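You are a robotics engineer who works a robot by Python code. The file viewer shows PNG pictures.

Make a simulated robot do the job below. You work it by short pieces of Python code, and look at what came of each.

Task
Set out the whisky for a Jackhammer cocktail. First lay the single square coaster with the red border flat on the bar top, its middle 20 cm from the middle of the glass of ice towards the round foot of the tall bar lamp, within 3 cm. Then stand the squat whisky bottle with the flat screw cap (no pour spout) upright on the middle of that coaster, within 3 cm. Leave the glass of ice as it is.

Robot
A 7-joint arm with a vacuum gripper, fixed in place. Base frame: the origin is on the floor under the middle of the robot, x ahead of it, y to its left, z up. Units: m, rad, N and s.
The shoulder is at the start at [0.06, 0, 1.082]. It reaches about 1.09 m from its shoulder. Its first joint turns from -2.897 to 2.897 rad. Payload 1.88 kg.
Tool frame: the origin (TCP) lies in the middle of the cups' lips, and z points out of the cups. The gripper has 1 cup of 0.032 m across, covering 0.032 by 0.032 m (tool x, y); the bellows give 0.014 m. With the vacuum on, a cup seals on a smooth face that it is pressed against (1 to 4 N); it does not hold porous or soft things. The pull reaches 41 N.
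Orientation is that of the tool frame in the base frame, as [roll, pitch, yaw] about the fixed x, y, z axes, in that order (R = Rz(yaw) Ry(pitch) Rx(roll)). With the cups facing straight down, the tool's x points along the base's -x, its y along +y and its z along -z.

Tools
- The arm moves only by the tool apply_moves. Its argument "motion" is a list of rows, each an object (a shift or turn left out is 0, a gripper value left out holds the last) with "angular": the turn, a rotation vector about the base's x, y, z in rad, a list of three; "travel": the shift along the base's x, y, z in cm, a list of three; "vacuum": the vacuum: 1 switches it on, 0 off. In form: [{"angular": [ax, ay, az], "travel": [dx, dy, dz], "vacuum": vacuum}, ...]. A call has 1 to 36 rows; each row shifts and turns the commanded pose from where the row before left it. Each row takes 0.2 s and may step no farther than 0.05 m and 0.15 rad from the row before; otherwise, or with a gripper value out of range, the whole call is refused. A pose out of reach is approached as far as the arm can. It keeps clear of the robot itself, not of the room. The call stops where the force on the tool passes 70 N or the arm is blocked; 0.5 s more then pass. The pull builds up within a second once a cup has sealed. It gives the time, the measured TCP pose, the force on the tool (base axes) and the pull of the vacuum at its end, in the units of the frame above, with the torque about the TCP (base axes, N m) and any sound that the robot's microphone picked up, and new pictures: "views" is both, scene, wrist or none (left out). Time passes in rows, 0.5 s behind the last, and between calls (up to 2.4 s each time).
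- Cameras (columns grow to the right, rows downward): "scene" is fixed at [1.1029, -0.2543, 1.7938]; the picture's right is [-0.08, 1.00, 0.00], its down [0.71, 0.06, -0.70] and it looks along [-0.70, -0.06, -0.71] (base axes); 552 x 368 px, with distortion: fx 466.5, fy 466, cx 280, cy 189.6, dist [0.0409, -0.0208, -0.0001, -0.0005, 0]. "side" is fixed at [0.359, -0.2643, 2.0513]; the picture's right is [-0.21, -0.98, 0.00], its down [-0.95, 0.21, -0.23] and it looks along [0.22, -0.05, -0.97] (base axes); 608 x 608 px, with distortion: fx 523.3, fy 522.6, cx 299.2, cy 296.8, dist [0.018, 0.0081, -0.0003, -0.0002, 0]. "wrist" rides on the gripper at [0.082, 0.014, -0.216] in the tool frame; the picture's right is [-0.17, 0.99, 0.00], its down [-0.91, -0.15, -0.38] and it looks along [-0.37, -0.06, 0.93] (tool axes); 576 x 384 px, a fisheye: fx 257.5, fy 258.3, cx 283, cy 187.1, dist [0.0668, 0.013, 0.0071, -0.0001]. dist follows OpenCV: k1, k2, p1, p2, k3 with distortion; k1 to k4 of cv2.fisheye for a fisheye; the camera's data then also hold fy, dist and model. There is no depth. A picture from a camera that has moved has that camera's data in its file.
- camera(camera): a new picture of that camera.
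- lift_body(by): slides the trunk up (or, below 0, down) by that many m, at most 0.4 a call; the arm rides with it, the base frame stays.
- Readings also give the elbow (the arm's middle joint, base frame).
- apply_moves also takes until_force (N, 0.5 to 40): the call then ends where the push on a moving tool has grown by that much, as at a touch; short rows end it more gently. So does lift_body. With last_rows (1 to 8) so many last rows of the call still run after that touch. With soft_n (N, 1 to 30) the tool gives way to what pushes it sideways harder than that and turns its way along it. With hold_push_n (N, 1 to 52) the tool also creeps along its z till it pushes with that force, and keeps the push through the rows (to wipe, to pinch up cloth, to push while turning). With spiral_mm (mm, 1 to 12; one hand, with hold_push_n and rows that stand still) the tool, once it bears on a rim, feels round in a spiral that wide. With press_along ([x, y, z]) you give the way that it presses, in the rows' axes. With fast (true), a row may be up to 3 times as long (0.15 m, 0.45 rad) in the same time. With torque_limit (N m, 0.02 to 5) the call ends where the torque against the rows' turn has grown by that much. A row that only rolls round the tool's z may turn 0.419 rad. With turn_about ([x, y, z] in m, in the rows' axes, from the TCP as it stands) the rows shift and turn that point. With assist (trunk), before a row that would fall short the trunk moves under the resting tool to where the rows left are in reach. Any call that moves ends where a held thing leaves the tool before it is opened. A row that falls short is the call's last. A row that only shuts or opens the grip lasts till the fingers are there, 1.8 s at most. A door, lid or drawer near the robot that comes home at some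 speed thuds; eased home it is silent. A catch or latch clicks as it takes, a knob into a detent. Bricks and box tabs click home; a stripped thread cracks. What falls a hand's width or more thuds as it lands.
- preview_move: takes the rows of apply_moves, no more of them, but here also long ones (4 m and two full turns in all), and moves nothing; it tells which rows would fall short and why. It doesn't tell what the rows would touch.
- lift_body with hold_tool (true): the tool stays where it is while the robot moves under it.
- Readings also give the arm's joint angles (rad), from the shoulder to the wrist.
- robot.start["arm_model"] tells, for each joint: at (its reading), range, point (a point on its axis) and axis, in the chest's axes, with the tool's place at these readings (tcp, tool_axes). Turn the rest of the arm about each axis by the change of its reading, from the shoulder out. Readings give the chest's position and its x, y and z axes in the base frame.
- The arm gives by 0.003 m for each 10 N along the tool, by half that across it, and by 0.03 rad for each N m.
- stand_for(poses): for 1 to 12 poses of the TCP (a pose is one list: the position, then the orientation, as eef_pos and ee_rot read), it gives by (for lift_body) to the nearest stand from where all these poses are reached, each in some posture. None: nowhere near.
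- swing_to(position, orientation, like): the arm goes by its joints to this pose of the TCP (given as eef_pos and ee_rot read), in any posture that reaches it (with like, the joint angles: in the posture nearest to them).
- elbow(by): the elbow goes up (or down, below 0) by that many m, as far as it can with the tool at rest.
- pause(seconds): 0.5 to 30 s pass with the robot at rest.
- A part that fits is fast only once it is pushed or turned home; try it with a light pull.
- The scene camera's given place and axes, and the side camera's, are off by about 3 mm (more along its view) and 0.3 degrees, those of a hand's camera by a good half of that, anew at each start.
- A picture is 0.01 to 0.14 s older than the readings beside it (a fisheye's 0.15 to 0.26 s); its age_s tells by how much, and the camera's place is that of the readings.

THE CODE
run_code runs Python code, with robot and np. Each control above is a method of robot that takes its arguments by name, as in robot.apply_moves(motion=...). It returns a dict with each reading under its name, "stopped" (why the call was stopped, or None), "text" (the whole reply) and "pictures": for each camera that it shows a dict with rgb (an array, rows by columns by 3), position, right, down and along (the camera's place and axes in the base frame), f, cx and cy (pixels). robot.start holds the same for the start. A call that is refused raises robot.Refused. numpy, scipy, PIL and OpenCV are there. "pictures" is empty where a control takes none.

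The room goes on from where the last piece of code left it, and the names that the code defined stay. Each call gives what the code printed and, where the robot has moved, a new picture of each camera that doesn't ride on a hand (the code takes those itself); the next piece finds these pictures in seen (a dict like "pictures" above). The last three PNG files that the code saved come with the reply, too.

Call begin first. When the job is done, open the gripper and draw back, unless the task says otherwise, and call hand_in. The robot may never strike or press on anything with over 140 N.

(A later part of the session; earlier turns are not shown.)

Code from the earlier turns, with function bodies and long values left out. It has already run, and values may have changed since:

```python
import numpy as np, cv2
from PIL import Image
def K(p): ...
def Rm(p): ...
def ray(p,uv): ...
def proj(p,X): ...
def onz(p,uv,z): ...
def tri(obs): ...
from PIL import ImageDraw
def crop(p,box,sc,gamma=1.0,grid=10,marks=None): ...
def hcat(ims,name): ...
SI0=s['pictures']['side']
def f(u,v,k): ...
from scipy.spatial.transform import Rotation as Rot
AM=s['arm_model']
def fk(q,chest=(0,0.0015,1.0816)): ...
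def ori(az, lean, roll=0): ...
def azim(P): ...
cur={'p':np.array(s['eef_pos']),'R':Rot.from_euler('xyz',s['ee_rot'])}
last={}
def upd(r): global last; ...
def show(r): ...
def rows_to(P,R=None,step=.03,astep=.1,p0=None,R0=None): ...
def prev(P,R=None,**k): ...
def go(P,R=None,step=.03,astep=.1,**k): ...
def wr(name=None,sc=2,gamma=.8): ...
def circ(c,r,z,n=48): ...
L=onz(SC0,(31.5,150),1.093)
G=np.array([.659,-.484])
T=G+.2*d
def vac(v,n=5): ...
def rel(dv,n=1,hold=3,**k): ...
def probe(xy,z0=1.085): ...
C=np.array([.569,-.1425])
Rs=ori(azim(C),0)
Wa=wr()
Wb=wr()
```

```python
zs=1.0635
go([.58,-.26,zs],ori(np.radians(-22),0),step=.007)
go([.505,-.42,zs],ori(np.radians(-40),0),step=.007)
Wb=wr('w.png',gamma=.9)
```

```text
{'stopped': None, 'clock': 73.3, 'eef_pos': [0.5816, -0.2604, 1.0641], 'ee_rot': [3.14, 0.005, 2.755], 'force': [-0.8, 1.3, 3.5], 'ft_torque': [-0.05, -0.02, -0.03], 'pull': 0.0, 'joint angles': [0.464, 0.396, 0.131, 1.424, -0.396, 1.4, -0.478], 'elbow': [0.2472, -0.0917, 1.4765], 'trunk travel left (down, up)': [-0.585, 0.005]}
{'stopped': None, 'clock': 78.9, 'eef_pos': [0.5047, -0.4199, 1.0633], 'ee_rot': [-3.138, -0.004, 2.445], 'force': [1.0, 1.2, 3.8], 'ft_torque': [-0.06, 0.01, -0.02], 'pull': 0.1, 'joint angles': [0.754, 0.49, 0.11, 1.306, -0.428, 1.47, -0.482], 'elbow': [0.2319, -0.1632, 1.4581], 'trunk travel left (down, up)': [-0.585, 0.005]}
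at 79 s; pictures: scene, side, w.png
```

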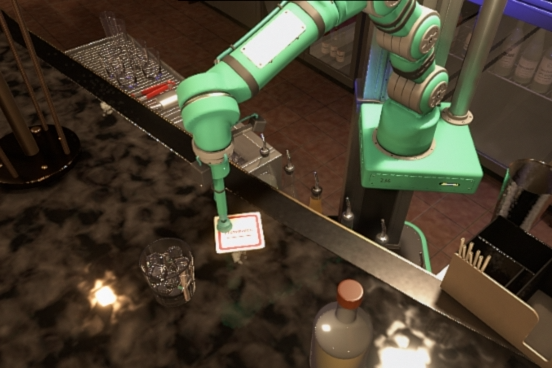

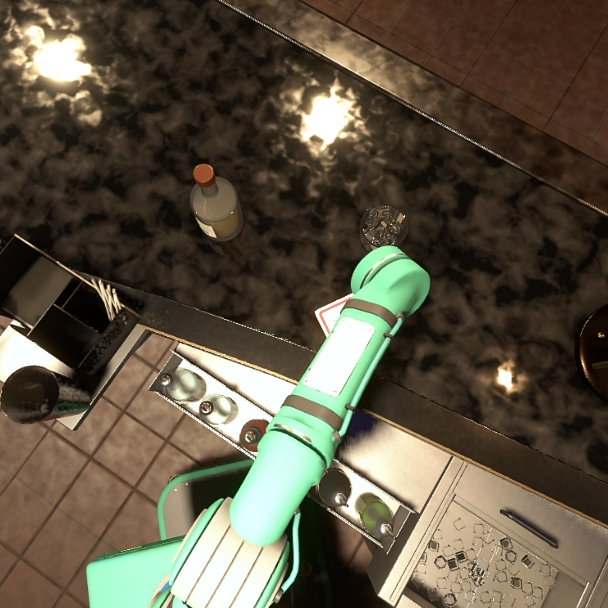

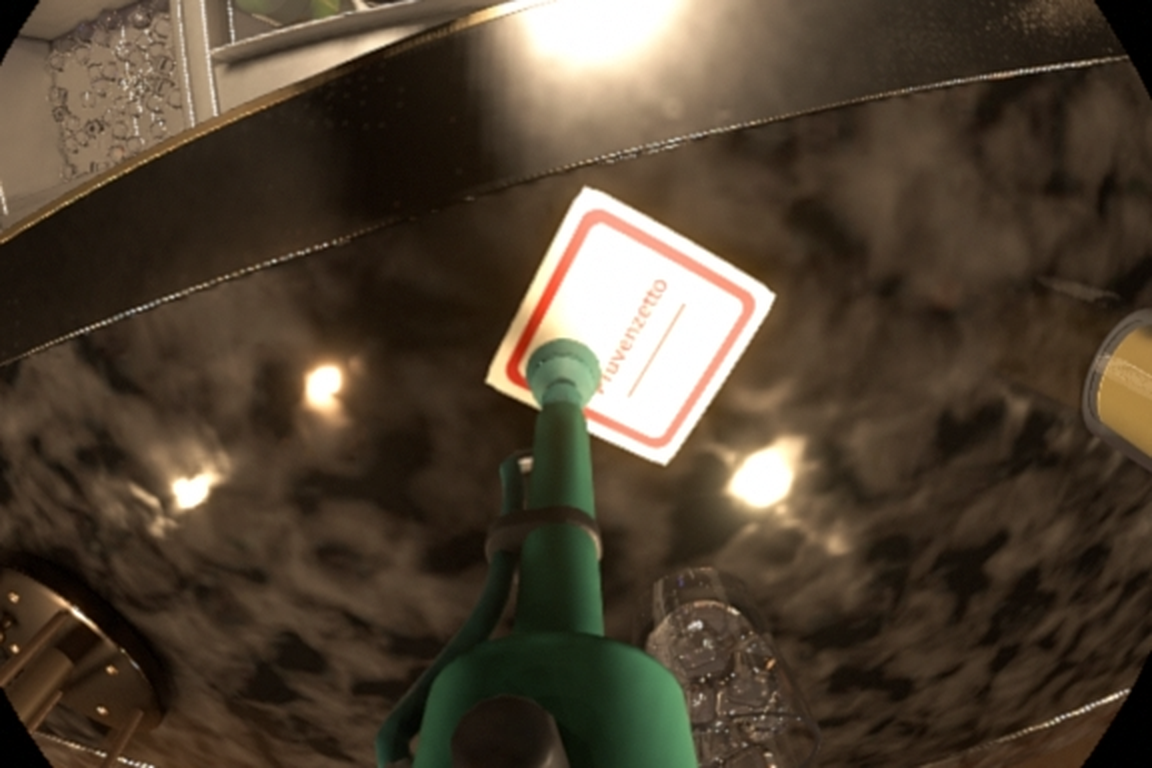

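```python
def onz_many(p,uv,z):
    a=np.array(uv,float).reshape(-1,1,2)
    n=(cv2.fisheye.undistortPoints(a,K(p),np.array(p['dist'],float)) if p['model']=='fisheye' else cv2.undistortPoints(a,K(p),np.array(p['dist'],float))).reshape(-1,2)
    D=np.c_[n,np.ones(len(n))]@Rm(p).T;o=np.array(p['position']);return o+D*((z-o[2])/D[:,2])[:,None]
def ortho(p,c,half=.1,res=.0005,z=1.072):
    g=np.arange(-half,half,res);X,Y=np.meshgrid(c[0]-g,c[1]-g,indexing='ij')
    uv=proj(p,np.c_[X.ravel(),Y.ravel(),np.full(X.size,z)]).reshape(*X.shape,2).astype(np.float32)
    return cv2.remap(p['rgb'],uv[...,0],uv[...,1],cv2.INTER_LINEAR),X,Y
def findc(p,c,half=.11):
    im,X,Y=ortho(p,c,half);a=im.astype(int)
    m=((a[...,0]>170)&(a[...,0]>=a[...,1]-5)).astype(np.uint8)
    m=cv2.morphologyEx(m,cv2.MORPH_CLOSE,np.ones((9,9),np.uint8))
    n,lab,st,_=cv2.connectedComponentsWithStats(m);k=1+np.argmax(st[1:,4])
    pts=np.c_[X[lab==k],Y[lab==k]].astype(np.float32)*1000
    (x,y),(w,h),an=cv2.minAreaRect(pts)
    return np.array([x,y])/1000,round(w,1),round(h,1),round(an,1)
rel([0,0,.03],n=3,hold=1)
Wb=wr();S=robot.camera(camera='scene')['pictures']['scene']
print(findc(Wb,[.51,-.39]),findc(S,[.51,-.39]))
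```

```text
{'stopped': None, 'clock': 79.9, 'eef_pos': [0.5052, -0.4192, 1.0916], 'ee_rot': [-3.139, -0.003, 2.446], 'force': [0.6, -0.3, 0.3], 'ft_torque': [0.02, 0.04, 0.06], 'pull': 0.1, 'joint angles': [0.754, 0.487, 0.082, 1.274, -0.459, 1.55, -0.513], 'elbow': [0.2301, -0.1613, 1.4666], 'trunk travel left (down, up)': [-0.585, 0.005]}
(array([ 0.51608679, -0.3894249 ]), 95.3, 95.5, 13.3) (array([ 0.51849237, -0.38762527]), 96.3, 95.3, 13.2)
at 80 s; pictures: scene, side
```

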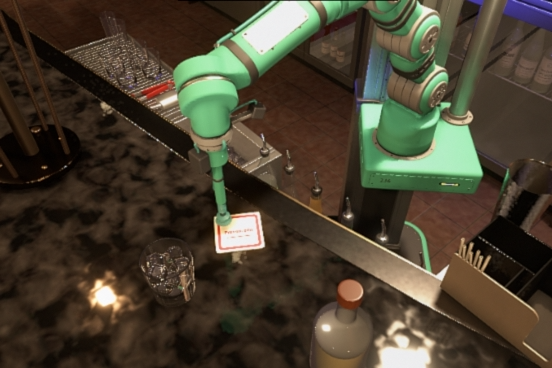

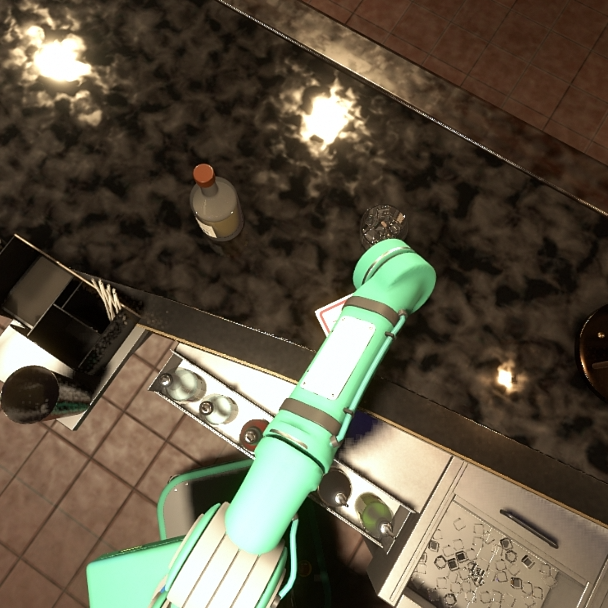

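```python
go([.517,-.383,1.09],None,step=.015)
go([.517,-.383,1.062],None,step=.004)
go([.50,-.545,1.062],ori(np.radians(-48),0),step=.005)
rel([0,0,.03],n=3,hold=1)
Wb=wr('w.png');S=robot.camera(camera='scene')['pictures']['scene']
print(findc(Wb,[.50,-.53]),findc(S,[.50,-.53]))
```

```text
{'stopped': None, 'clock': 80.9, 'eef_pos': [0.5174, -0.3827, 1.0909], 'ee_rot': [-3.139, -0.002, 2.446], 'force': [0.1, 0.0, -1.2], 'ft_torque': [0.0, 0.06, -0.02], 'pull': 0.1, 'joint angles': [0.695, 0.436, 0.103, 1.33, -0.447, 1.517, -0.44], 'elbow': [0.2283, -0.1387, 1.4683], 'trunk travel left (down, up)': [-0.585, 0.005]}
{'stopped': None, 'clock': 82.9, 'eef_pos': [0.5166, -0.3829, 1.0633], 'ee_rot': [-3.139, -0.003, 2.447], 'force': [0.1, 1.4, 3.4], 'ft_torque': [-0.02, 0.02, 0.0], 'pull': 0.1, 'joint angles': [0.695, 0.438, 0.134, 1.358, -0.417, 1.438, -0.412], 'elbow': [0.2318, -0.1447, 1.4677], 'trunk travel left (down, up)': [-0.585, 0.005]}
{'stopped': None, 'clock': 89.8, 'eef_pos': [0.4998, -0.5451, 1.0617], 'ee_rot': [3.141, -0.002, 2.297], 'force': [0.3, 3.2, 3.6], 'ft_torque': [-0.06, 0.0, 0.0], 'pull': 0.0, 'joint angles': [0.89, 0.817, -0.003, 0.902, -0.524, 1.714, -0.569], 'elbow': [0.2605, -0.2456, 1.3819], 'trunk travel left (down, up)': [-0.585, 0.005]}
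{'stopped': None, 'clock': 91.2, 'eef_pos': [0.5, -0.5454, 1.092], 'ee_rot': [-3.141, -0.002, 2.299], 'force': [0.0, -0.1, -0.4], 'ft_torque': [-0.06, 0.06, -0.01], 'pull': 0.1, 'joint angles': [0.89, 0.833, -0.04, 0.848, -0.567, 1.813, -0.616], 'elbow': [0.2576, -0.2458, 1.3885], 'trunk travel left (down, up)': [-0.585, 0.005]}
(array([ 0.50717319, -0.46419287]), 95.7, 97.3, 10.0) (array([ 0.51256476, -0.46149963]), 101.3, 96.2, 8.4)
at 91 s; pictures: scene, side, w.png
```

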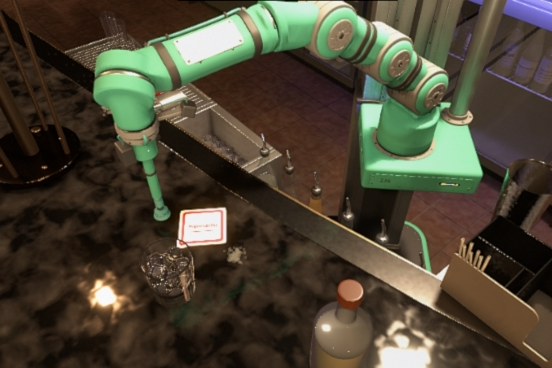

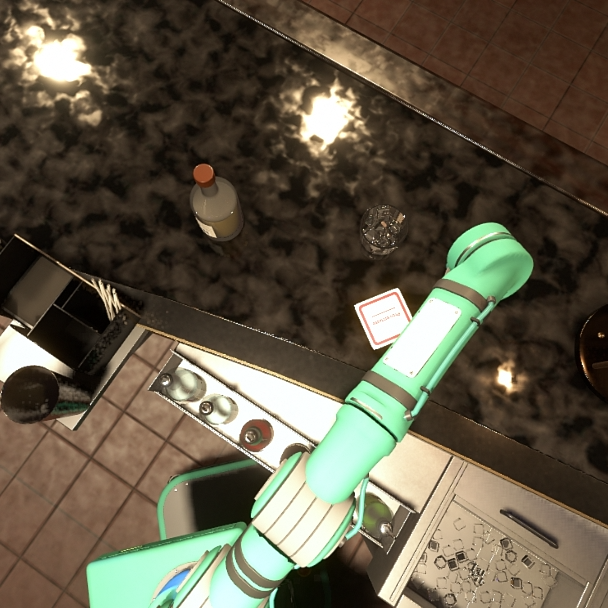

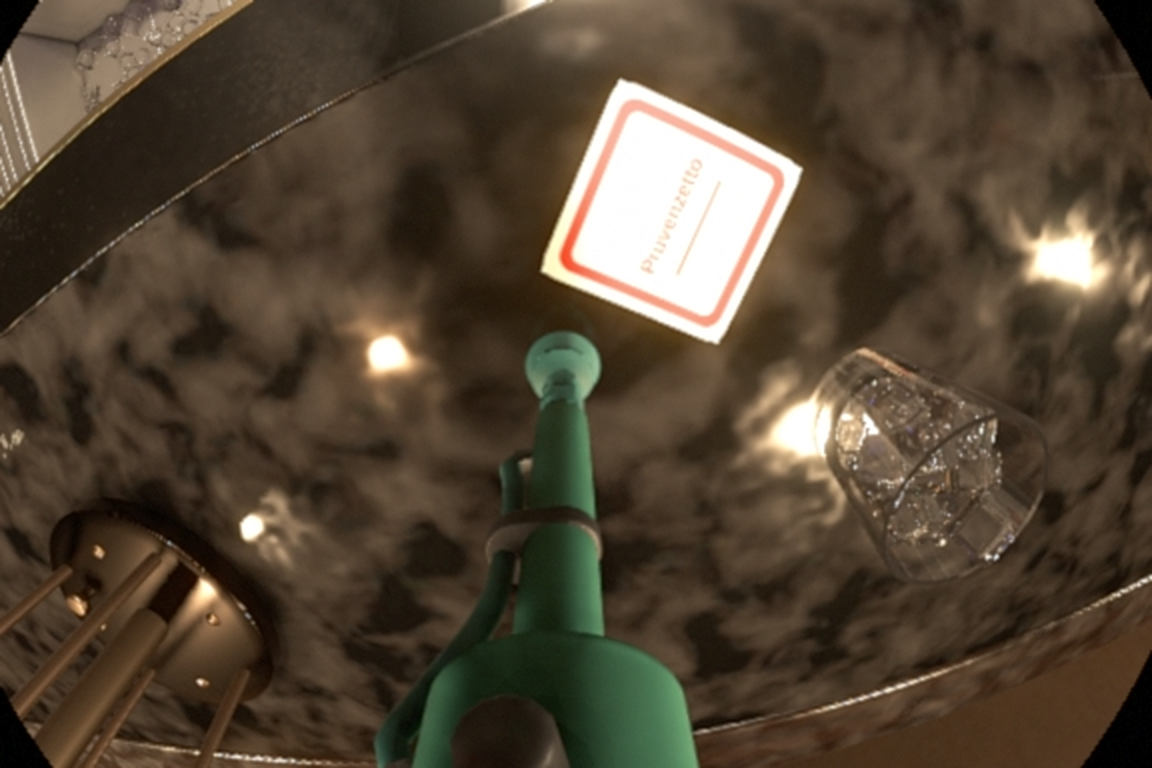

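```python
import io,contextlib
def quiet(fn,*a,**k):
    with contextlib.redirect_stdout(io.StringIO()): return fn(*a,**k)
def leanfor(P):
    r=np.hypot(P[0]-.06,P[1]);return np.radians(np.clip((r-.73)/.005,0,14))
def stroke(c,goal,length=.05,back=.02,z=1.064,step=.005):
    u=(goal-c);D=np.linalg.norm(u);u=u/D;length=min(length,D)
    a=c-back*u;b=a+length*u;R=ori(azim(b),leanfor(b))
    quiet(go,[*a,1.09],R,step=.02,astep=.06)
    r1=quiet(go,[*a,z],R,step=.005)
    r2=quiet(go,[*b,z],R,step=step)
    r3=quiet(rel,[0,0,.028],n=3,hold=1)
    W=wr();res=findc(W,c+length*u*.7,half=.12)
    print('from',c.round(4),'to',res,'moved',np.linalg.norm(res[0]-c).round(4),'of',round(length,4),'lean',np.degrees(leanfor(b)).round(1),'F',r1['force'],r2['force'],r2['eef_pos'],r2['stopped'])
    return res[0],W
c=np.array([.5075,-.464])
c,Wb=stroke(c,np.array([.505,-.56]))
c,Wb=stroke(c,np.array([.507,-.57]),z=1.067)
```

```text
from [ 0.5075 -0.464 ] to (array([ 0.50631995, -0.50593509]), 95.6, 95.6, 9.3) moved 0.042 of 0.05 lean 0.0 F [0.3, 0.5, 3.2] [0.2, 1.0, 3.3] [0.5065, -0.4938, 1.0654] None
from [ 0.5063 -0.5059] to (array([ 0.50722195, -0.55035211]), 95.4, 95.2, 9.1) moved 0.0444 of 0.05 lean 0.0 F [0.1, -0.4, 1.4] [0.5, 0.7, 2.2] [0.5084, -0.5365, 1.067] None
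at 104 s; pictures: scene, side
```

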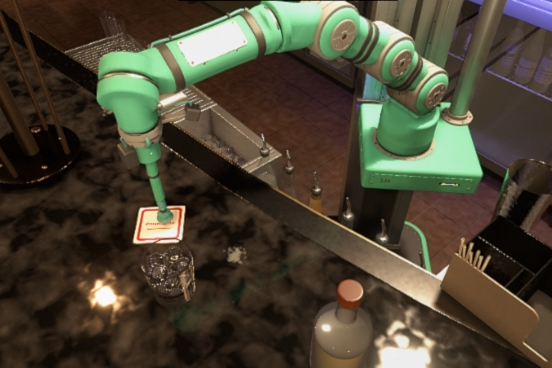

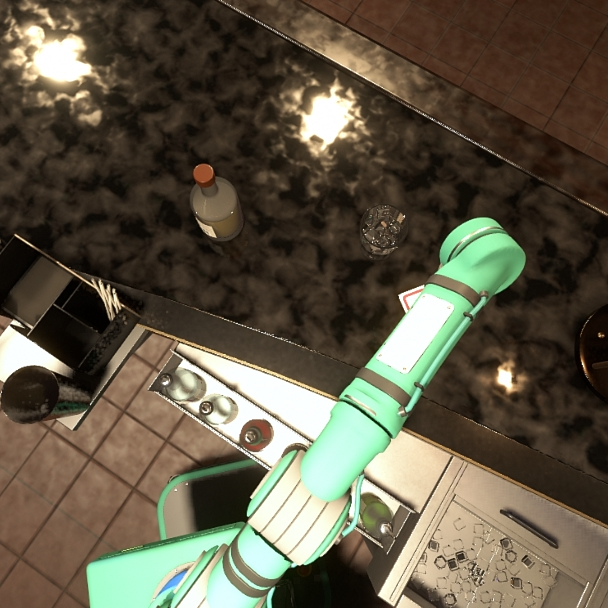

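```python
c,Wb=stroke(c,T,z=1.066)
mk=np.r_[circ(G,.041,1.162),circ(G,.035,1.07),circ(L,.1,1.093),circ(T,.005,1.072,12)]
crop(Wb,(0,60,576,384),2,.7,grid=0,marks=proj(Wb,mk)).save('a.png')
```

```text
from [ 0.5072 -0.5504] to (array([ 0.5200614 , -0.59087183]), 94.8, 95.1, 9.0) moved 0.0425 of 0.05 lean 1.4 F [0.4, -0.8, 1.4] [0.1, 0.5, 2.6] [0.5161, -0.5789, 1.064] None
at 109 s; pictures: scene, side, a.png
```

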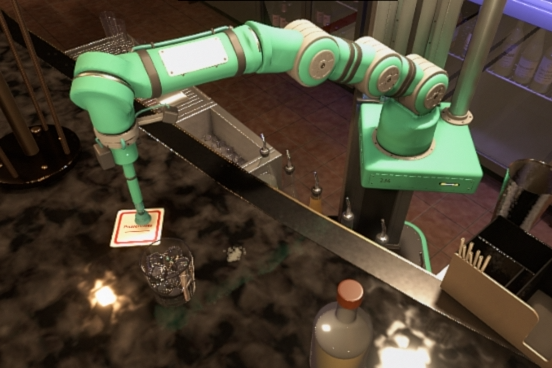

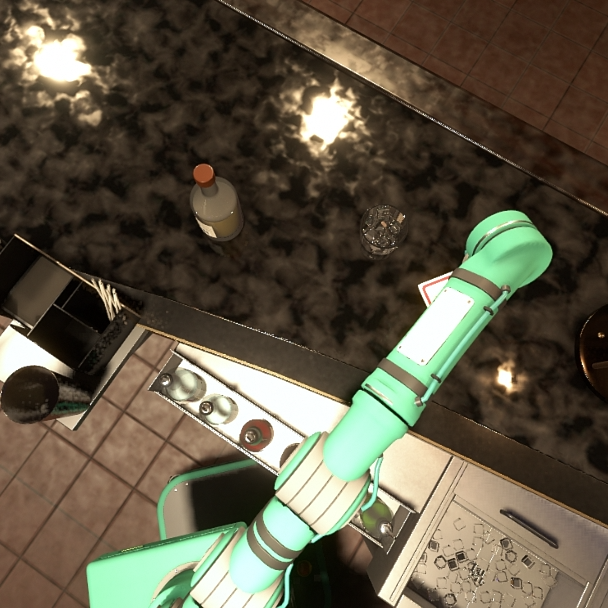

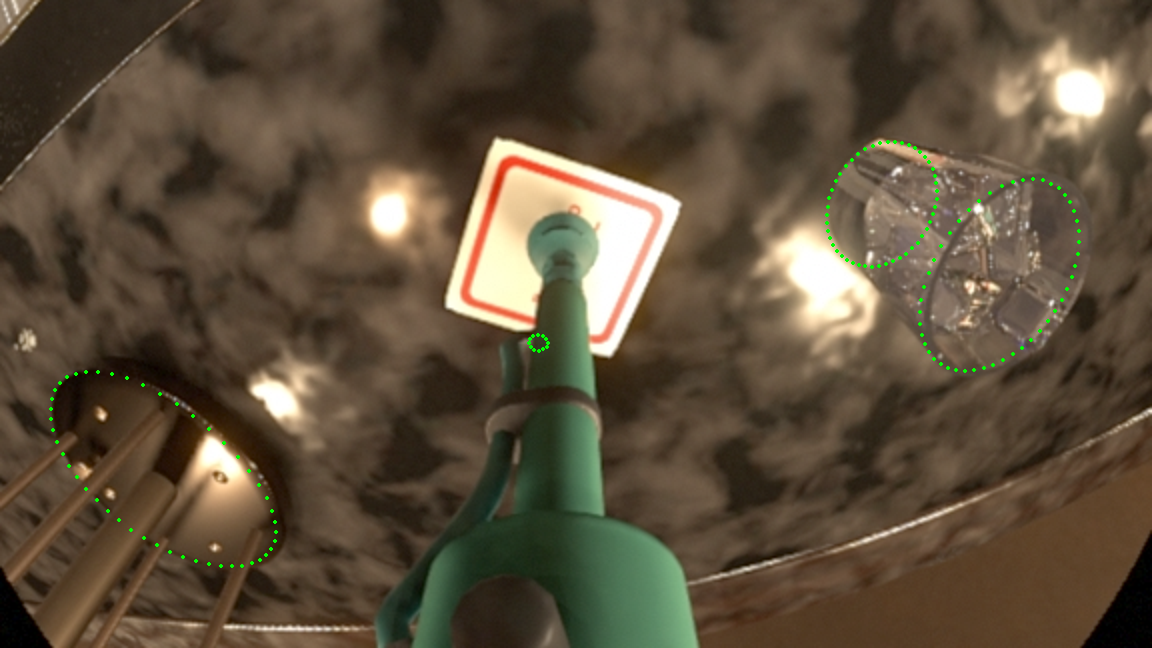

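```python
T=np.array([.5355,-.6395])
for i in range(3):
    if np.linalg.norm(c-T)<.004: break
    c,Wb=stroke(c,c+(T-c)*1.12,z=1.066,length=.056)
print(c,T)
```

```text
from [ 0.5201 -0.5909] to (array([ 0.53050458, -0.63244275]), 94.8, 95.3, 9.2) moved 0.0429 of 0.056 lean 10.5 F [0.0, -1.7, 3.1] [0.0, 0.2, 2.6] [0.5309, -0.6247, 1.0651] None
from [ 0.5305 -0.6324] to (array([ 0.53367297, -0.63604004]), 95.5, 96.1, 9.3) moved 0.0048 of 0.0097 lean 9.6 F [-0.6, -1.2, 2.0] [0.0, 0.8, 2.7] [0.5227, -0.6231, 1.067] None
[ 0.53367297 -0.63604004] [ 0.5355 -0.6395]
at 120 s; pictures: scene, side
```

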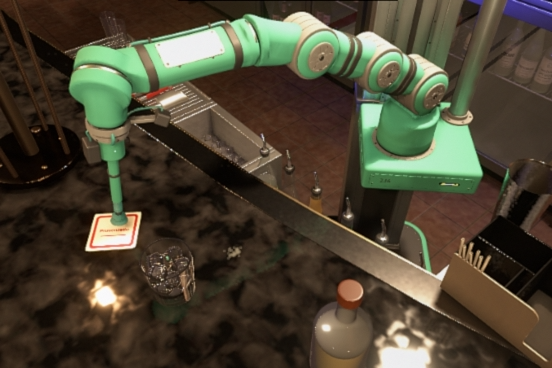

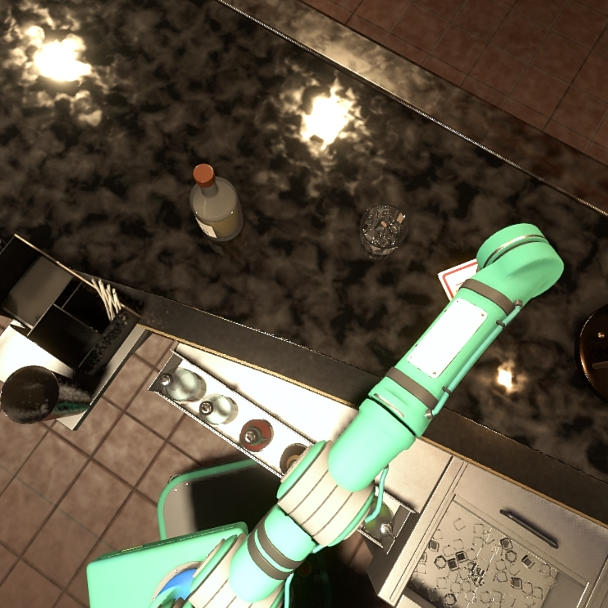

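```python
go([.47,-.55,1.13],ori(np.radians(-53),np.radians(10)),step=.02)
go([.50,-.20,1.30],ori(np.radians(-22),np.radians(30)))
S=robot.camera(camera='scene')['pictures']['scene'];SI=robot.camera(camera='side')['pictures']['side']
print(findc(S,T,.08),findc(SI,T,.08))
from scipy.optimize import least_squares
lim=np.array(AM['range'])
def ik(P,R,q0,zc):
    q0=np.array(q0,float)
    def res(q):
        p_,R_,_=fk(q,(0,0.0015,zc))
        return np.r_[(p_-P)*10,Rot.from_matrix(R_@R.as_matrix().T).as_rotvec(),.003*(q-q0)]
    o=least_squares(res,np.clip(q0,lim[:,0]+1e-3,lim[:,1]-1e-3),bounds=(lim[:,0],lim[:,1]))
    return o.x,np.linalg.norm(o.fun[:6])
zc=last['chest position'][2];print(zc)
B=np.array([.768,-.194])
for nm,cen,azd in [('pick',B,-15),('place',T,-45)]:
  for roll in (np.pi,np.pi/2,-np.pi/2):
    a=np.radians(azd);P=np.r_[cen-.043*np.array([np.cos(a),np.sin(a)]),1.155]
    for q0 in ([.3,.2,.3,1.9,.3,-1.2,0],[.3,.2,.3,1.9,2.6,1.2,0],[.3,.2,.3,1.9,-2.6,1.2,0]):
        q,e=ik(P,ori(a,np.pi/2,roll),q0,zc);print(nm,round(roll,2),q.round(2),round(e,4))
```

```text
{'stopped': None, 'clock': 121.0, 'eef_pos': [0.4699, -0.5497, 1.1299], 'ee_rot': [-3.141, 0.178, 2.212], 'force': [0.0, 0.1, -0.3], 'ft_torque': [0.01, -0.01, 0.0], 'pull': 0.0, 'joint angles': [0.93, 0.532, 0.077, 1.117, -0.422, 1.466, -0.422], 'elbow': [0.2041, -0.1976, 1.449], 'trunk travel left (down, up)': [-0.585, 0.005]}
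{'stopped': None, 'clock': 124.9, 'eef_pos': [0.5013, -0.1988, 1.3013], 'ee_rot': [-3.141, 0.525, 2.758], 'force': [0.8, -0.7, 0.0], 'ft_torque': [-0.02, -0.01, 0.0], 'pull': 0.0, 'joint angles': [0.445, -0.297, 0.129, 1.766, -0.291, 1.197, -0.403], 'elbow': [0.0116, 0.0211, 1.5372], 'trunk travel left (down, up)': [-0.585, 0.005]}
(array([ 0.53592731, -0.63379224]), 96.7, 95.5, 9.4) (array([ 0.53322296, -0.63708783]), 94.9, 95.4, 9.5)
1.1468
pick 3.14 [ 0.28  0.25  0.32  2.14  0.36 -1.34 -2.76] 0.0
pick 3.14 [ 0.27  0.18  0.43  2.07  2.76  1.32 -0.36] 0.0
pick 3.14 [ 0.16 -0.68  1.66  1.23 -2.86  0.69 -0.55] 0.1726
pick 1.57 [ 0.28  0.13  0.52  2.02  0.35 -1.3   1.94] 0.0
pick 1.57 [ 0.28  0.13  0.52  2.02  2.76  1.3  -1.93] 0.0
pick 1.57 [ 0.16 -0.68  1.66  1.23 -2.86  0.69 -2.12] 0.1725
pick -1.57 [ 0.27  0.22  0.38  2.11  0.36 -1.33 -1.19] 0.0
pick -1.57 [0.27 0.22 0.36 2.11 2.75 1.33 1.2 ] 0.0
pick -1.57 [ 0.16 -0.68  1.66  1.23 -2.86  0.69  1.02] 0.1724
place 3.14 [ 1.04  0.34  0.35  1.91  0.04 -1.23 -2.65] 0.0
place 3.14 [ 1.04  0.32  0.39  1.88  2.5   1.22 -0.18] 0.0
place 3.14 [ 0.87 -0.48  1.66  0.93 -2.86  0.5  -0.49] 0.289
place 1.57 [ 1.04  0.33  0.37  1.89  0.04 -1.23  2.06] 0.0
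place 1.57 [ 1.04  0.25  0.51  1.81  2.51  1.2  -1.74] 0.0
place 1.57 [ 0.87 -0.48  1.66  0.93 -2.86  0.5  -2.07] 0.289
place -1.57 [ 1.04  0.34  0.35  1.9   0.04 -1.23 -1.08] 0.0
place -1.57 [1.04 0.37 0.29 1.94 2.5  1.24 1.38] 0.0
place -1.57 [ 0.87 -0.48  1.66  0.93 -2.86  0.5   1.08] 0.2889
at 125 s; pictures: scene, side
```

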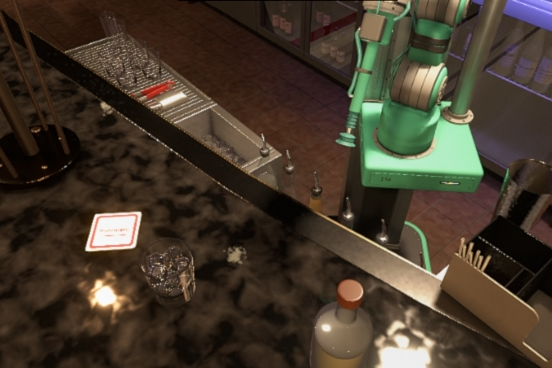

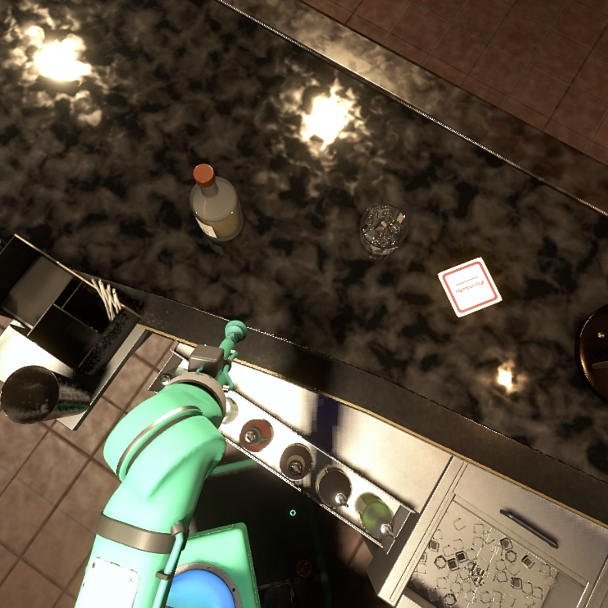

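```python
RO=-np.pi/2
def side(az,pitch=0): return ori(az,np.pi/2-pitch,RO)
a=np.radians(-25);P=np.array([.58,-.245,1.37])
q,e=ik(P,side(a),[.3,.0,.3,1.9,.3,-1.2,-1.2],zc);print(q.round(2),e)
r=robot.swing_to(position=P.tolist(),orientation=side(a).as_euler('xyz').tolist(),like=q.tolist());upd(r);show(r)
W4=wr('w.png')
```

```text
[ 0.45 -0.4   0.2   2.31  0.14 -0.62 -1.39] 1.3796674339937649e-05
{'stopped': None, 'clock': 129.2, 'eef_pos': [0.5805, -0.2456, 1.3701], 'ee_rot': [-1.57, -0.004, -2.01], 'force': [-0.3, -0.1, -0.6], 'ft_torque': [-0.03, 0.0, -0.01], 'pull': 0.0, 'joint angles': [0.445, -0.473, 0.319, 2.25, 0.141, -0.609, -1.403], 'elbow': [-0.0134, 0.0368, 1.5268], 'trunk travel left (down, up)': [-0.589, 0.001]}
at 129 s; pictures: scene, side, w.png
```

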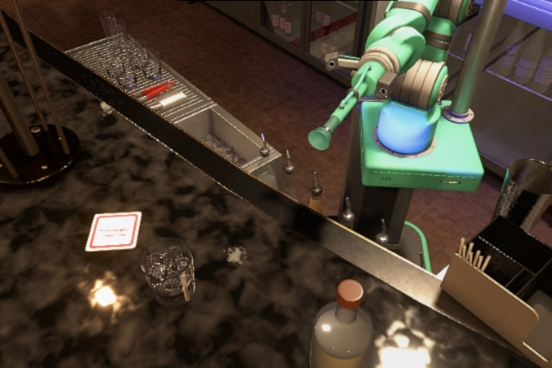

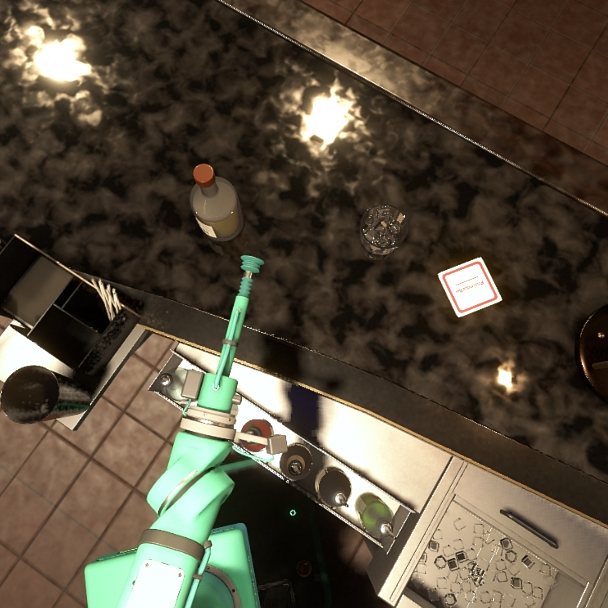

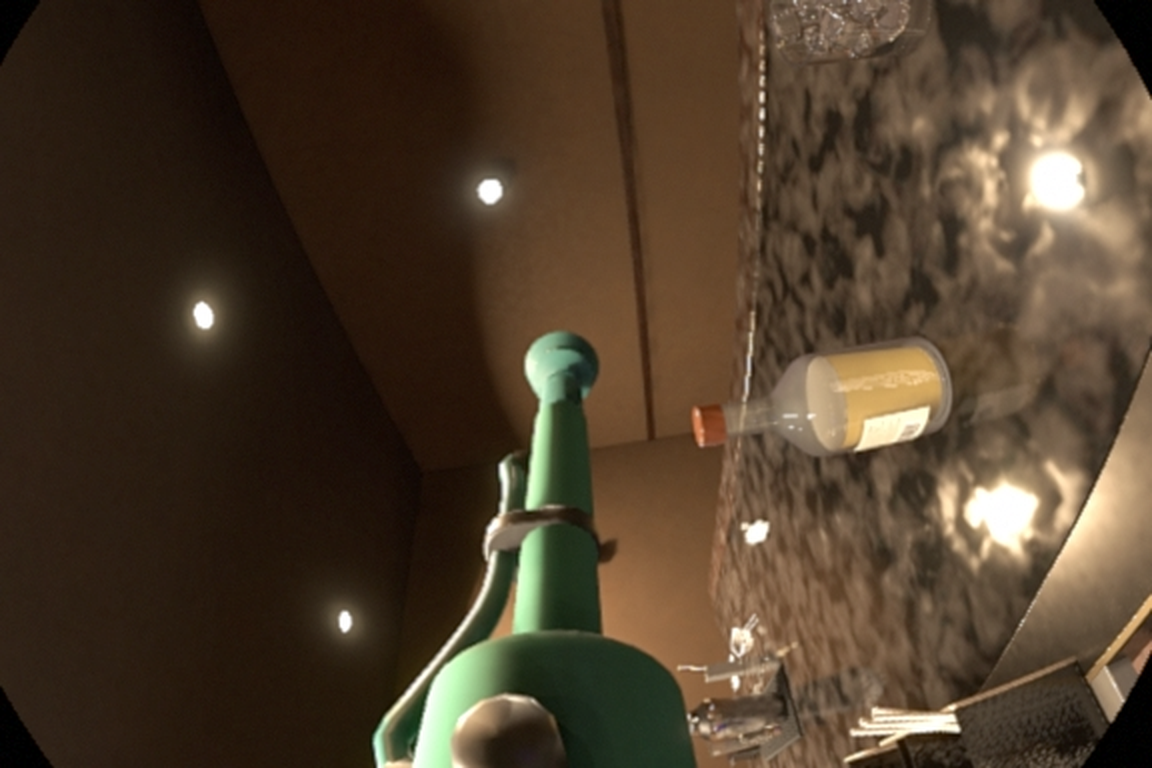

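```python
a=np.radians(-12);ua=np.array([np.cos(a),np.sin(a)])
P=np.r_[B-(.043+.09)*ua,1.19]
prev(P,side(a))
go(P,side(a),step=.015,astep=.05)
robot.pause(seconds=.6)
W5=wr()
def upright(p,c,view,half=.08,z0=1.04,z1=1.31,res=.0003):
    # resample onto the vertical plane through c, square to the horizontal view direction
    v=np.array(view[:2])/np.linalg.norm(view[:2]);rt=np.array([v[1],-v[0]])
    sx=np.arange(-half,half,res);zz=np.arange(z1,z0,-res);Sx,Z=np.meshgrid(sx,zz)
    Pn=np.c_[c[0]+Sx.ravel()*rt[0],c[1]+Sx.ravel()*rt[1],Z.ravel()]
    uv=proj(p,Pn).reshape(*Z.shape,2).astype(np.float32)
    im=cv2.remap(p['rgb'],uv[...,0],uv[...,1],cv2.INTER_CUBIC)
    im=Image.fromarray((255*(im/255.)**.75).astype(np.uint8));d=ImageDraw.Draw(im)
    for z in np.arange(1.05,z1,.01):
        Y=(z1-z)/res;d.line([0,Y,10,Y],fill='cyan');d.text((12,Y-5),'%.2f'%z,fill='cyan')
    for x in (-.043,0,.043):
        X=(x+half)/res
        for Y in range(0,im.height,20): d.line([X,Y,X,Y+3],fill='lime')
    return im
hcat([upright(W5,B,B-W5['position'][:2]),upright(W4,B,B-W4['position'][:2])],'a.png')
```

```text
every row is in reach
{'stopped': None, 'clock': 132.4, 'eef_pos': [0.6374, -0.1656, 1.1901], 'ee_rot': [-1.568, 0.002, -1.774], 'force': [0.3, -0.7, -0.1], 'ft_torque': [0.01, 0.03, 0.03], 'pull': 0.0, 'joint angles': [0.358, -0.241, 0.661, 2.194, 0.166, -1.239, -1.136], 'elbow': [0.1257, -0.0247, 1.4996], 'trunk travel left (down, up)': [-0.585, 0.005]}
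at 133 s; pictures: scene, side, a.png
```

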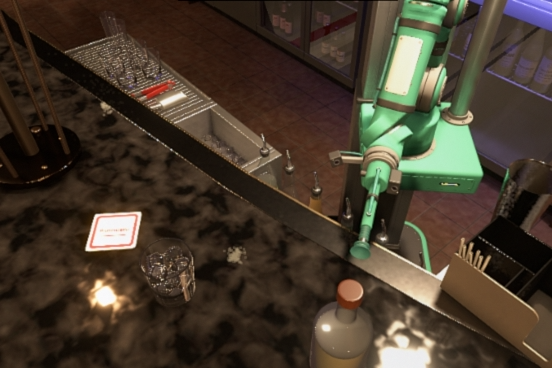

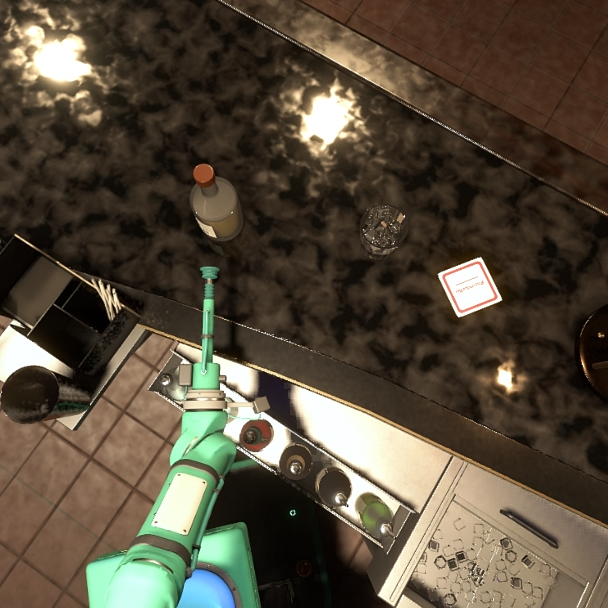

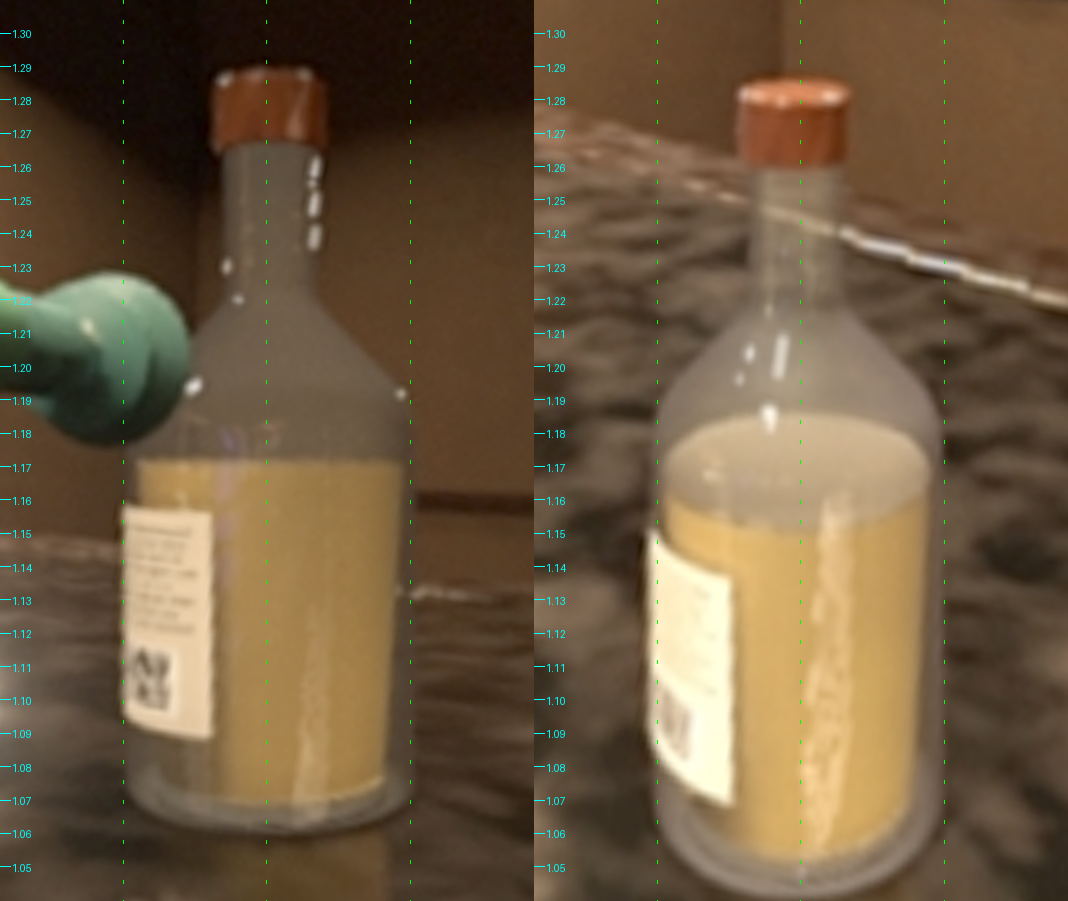

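```python
B=np.array([.768,-.1945])
a=np.radians(0);ua=np.array([np.cos(a),np.sin(a)]);ZG=1.155
go(np.r_[B-(.043+.06)*ua,1.17],side(a),step=.012,astep=.04)
go(np.r_[B-(.043+.02)*ua,ZG],side(a),step=.008,astep=.04)
r=robot.pause(seconds=1.5);upd(r);show(r)
W6=wr();SI=robot.camera(camera='side')['pictures']['side']
hcat([upright(W6,B,B-W6['position'][:2]),crop(SI,(160,150,300,330),5,.7,marks=proj(SI,np.r_[[cur['p']],circ(B,.043,ZG)]))],'a.png')
```

```text
{'stopped': None, 'clock': 134.6, 'eef_pos': [0.6649, -0.1946, 1.1679], 'ee_rot': [-1.574, 0.0, -1.575], 'force': [0.1, -1.0, 0.2], 'ft_torque': [0.0, -0.01, 0.05], 'pull': 0.0, 'joint angles': [0.574, -0.061, 0.654, 2.028, -0.26, -1.339, -0.894], 'elbow': [0.1681, -0.0716, 1.4811], 'trunk travel left (down, up)': [-0.585, 0.005]}
{'stopped': None, 'clock': 136.4, 'eef_pos': [0.7066, -0.1944, 1.1562], 'ee_rot': [-1.576, 0.0, -1.569], 'force': [1.1, 0.0, 0.1], 'ft_torque': [0.02, 0.01, 0.0], 'pull': 0.0, 'joint angles': [0.52, 0.035, 0.658, 1.918, -0.223, -1.311, -0.916], 'elbow': [0.2029, -0.0793, 1.471], 'trunk travel left (down, up)': [-0.585, 0.005]}
{'stopped': None, 'clock': 137.9, 'eef_pos': [0.7066, -0.1946, 1.1562], 'ee_rot': [-1.576, 0.002, -1.566], 'force': [0.5, 0.1, 0.2], 'ft_torque': [0.01, 0.03, -0.02], 'pull': 0.0, 'joint angles': [0.522, 0.035, 0.656, 1.918, -0.227, -1.311, -0.915], 'elbow': [0.2009, -0.0799, 1.467], 'trunk travel left (down, up)': [-0.585, 0.005]}
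['mean force: [-0.28, 0.15, -0.04]']
at 138 s; pictures: scene, side, a.png
```

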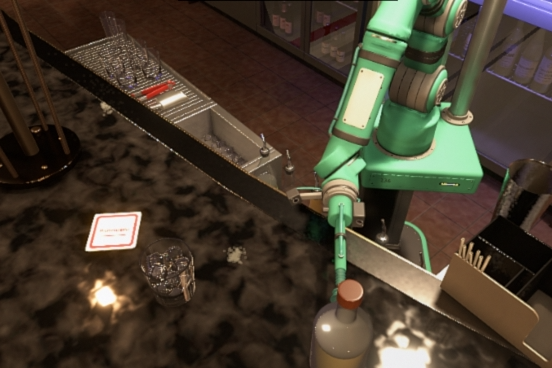

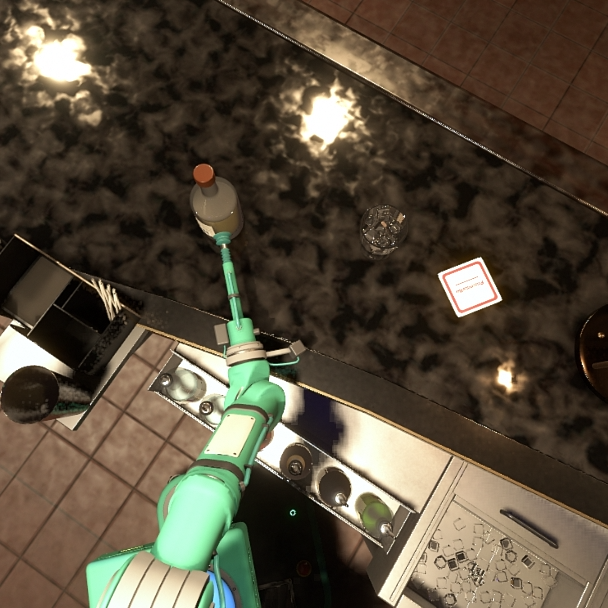

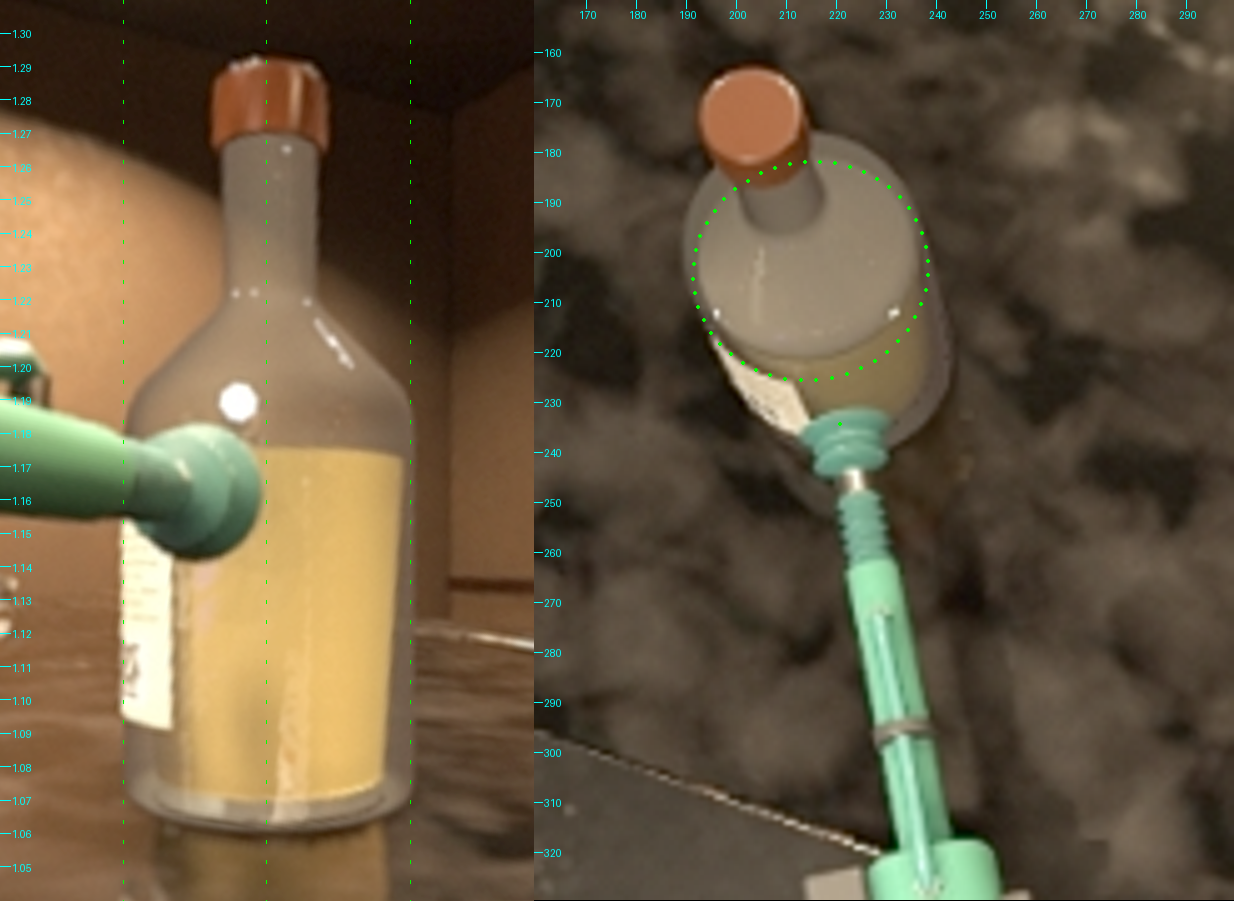

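```python
def mf(r):
    for l in r['text'].split('\n'):
        if l.startswith('mean force'): return np.array(eval(l.split(':')[1]))
    return np.array(r['force'])
def brief(r): print(r['clock'],r['eef_pos'],r['ee_rot'],'F',mf(r),'M',r['ft_torque'],'pull',r['pull'],r['stopped'] or '',[l for l in r['text'].split('\n') if 'sound' in l or 'heard' in l])
r=quiet(rel,[.013,-.0005,-.001],n=5,hold=2);brief(r)
quiet(vac,1,0)
for i in range(10):
    r=quiet(rel,[.0015,0,0],n=1,hold=4);brief(r)
    if r['pull']>3 or mf(r)[0]<-2.9: break
r=robot.pause(seconds=1.2);upd(r);brief(r)
W7=wr();SI=robot.camera(camera='side')['pictures']['side']
hcat([upright(W7,B,B-W7['position'][:2]),crop(SI,(160,150,300,330),5,.7,marks=proj(SI,np.r_[[cur['p']],circ(B,.043,ZG)]))],'a.png')
```

```text
140.2 [0.7182, -0.195, 1.1549] [-1.576, 0.001, -1.566] F [ 0.01 -0.24 -0.01] M [0.04, 0.01, 0.01] pull 0.0  []
142.1 [0.7202, -0.194, 1.1556] [-1.576, 0.001, -1.566] F [ 0.31 -0.35  0.1 ] M [-0.02, 0.02, 0.04] pull 0.0  []
143.2 [0.72, -0.1941, 1.1547] [-1.576, 0.001, -1.566] F [-0.22 -0.08 -0.1 ] M [-0.01, -0.03, -0.02] pull 0.0  []
144.3 [0.7226, -0.1936, 1.1553] [-1.576, 0.001, -1.566] F [0.24 0.34 0.14] M [0.01, -0.01, 0.01] pull 0.0  []
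145.4 [0.7252, -0.194, 1.1565] [-1.576, 0.001, -1.566] F [0.25 0.5  0.1 ] M [0.01, 0.0, 0.01] pull 0.1  []
147.3 [0.7252, -0.1949, 1.1561] [-1.577, 0.002, -1.564] F [0.19 1.14 0.04] M [0.1, -0.15, 0.16] pull 40.9  []
148.5 [0.7256, -0.1952, 1.156] [-1.575, 0.002, -1.564] F [-1.63  1.45  0.09] M [0.05, -0.01, 0.09] pull 40.7  []
at 148 s; pictures: scene, side, a.png
```

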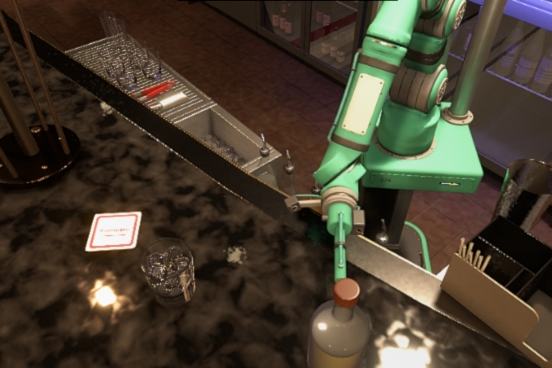

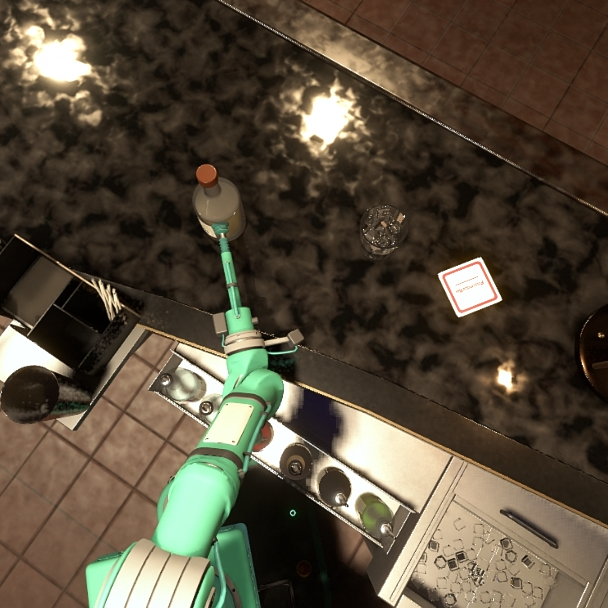

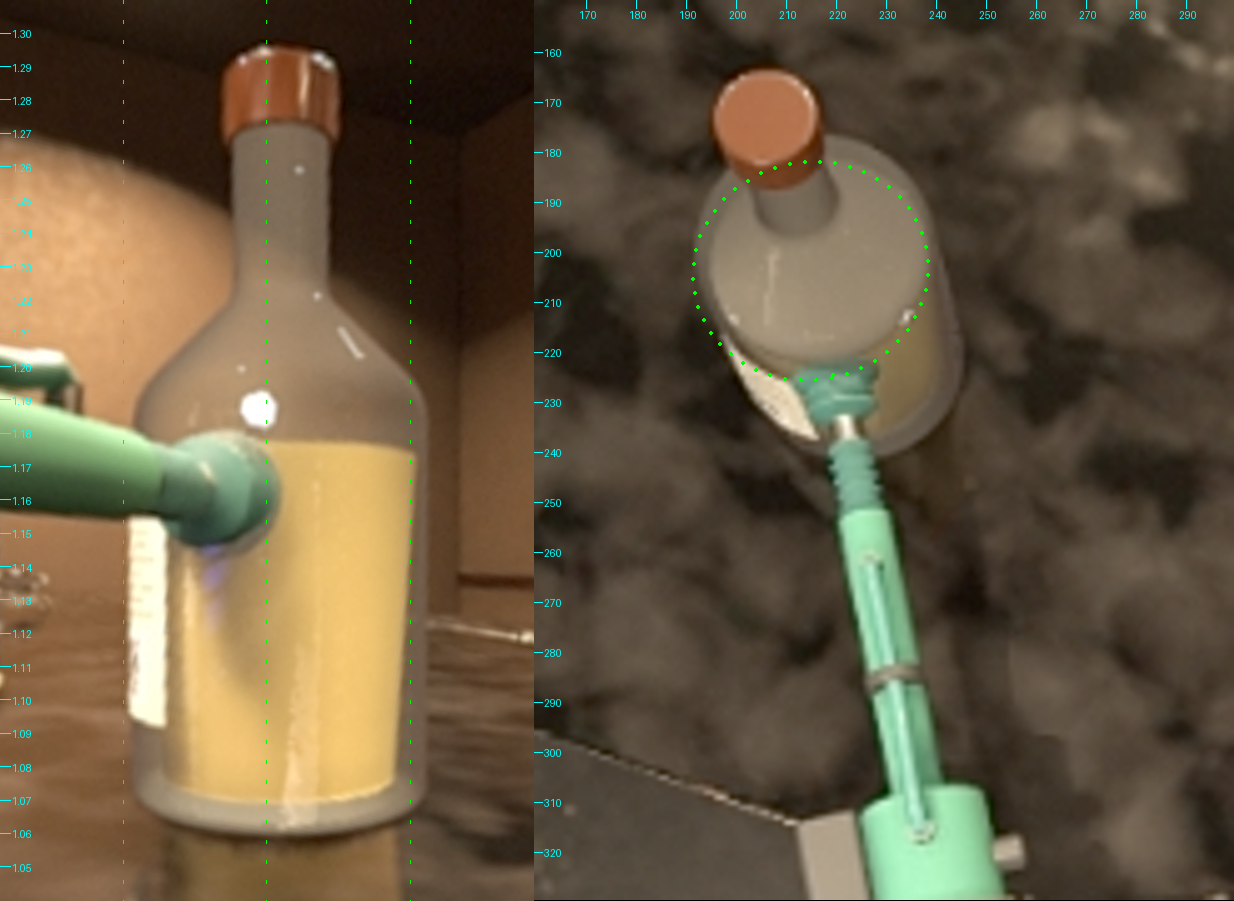

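```python
ims=[]
for i in range(4):
    r=quiet(rel,[0,0,.002],n=2,hold=3);brief(r)
    if r['pull']<20: break
    if i in (1,3):
        W7=wr();ims.append(upright(W7,B,B-W7['position'][:2]))
SI=robot.camera(camera='side')['pictures']['side']
hcat(ims+[crop(SI,(180,150,270,330),5,.7,marks=proj(SI,np.r_[[cur['p']],circ(B,.043,ZG)]))],'a.png')
```

```text
149.5 [0.7259, -0.1949, 1.1562] [-1.577, 0.001, -1.567] F [ 0.24  0.72 -2.5 ] M [-0.02, 0.02, 0.02] pull 40.7  []
150.6 [0.7255, -0.1938, 1.1576] [-1.582, 0.003, -1.568] F [ 0.41  0.09 -6.74] M [0.05, 0.22, 0.04] pull 41.1  []
151.7 [0.7263, -0.1968, 1.1613] [-1.583, 0.002, -1.567] F [ 0.38  0.26 -7.28] M [0.07, 0.24, 0.0] pull 40.8  []
153.4 [0.7263, -0.1949, 1.1652] [-1.568, 0.004, -1.567] F [-0.02 -0.01 -6.53] M [0.07, 0.21, 0.01] pull 41.0  []
at 153 s; pictures: scene, side, a.png
```

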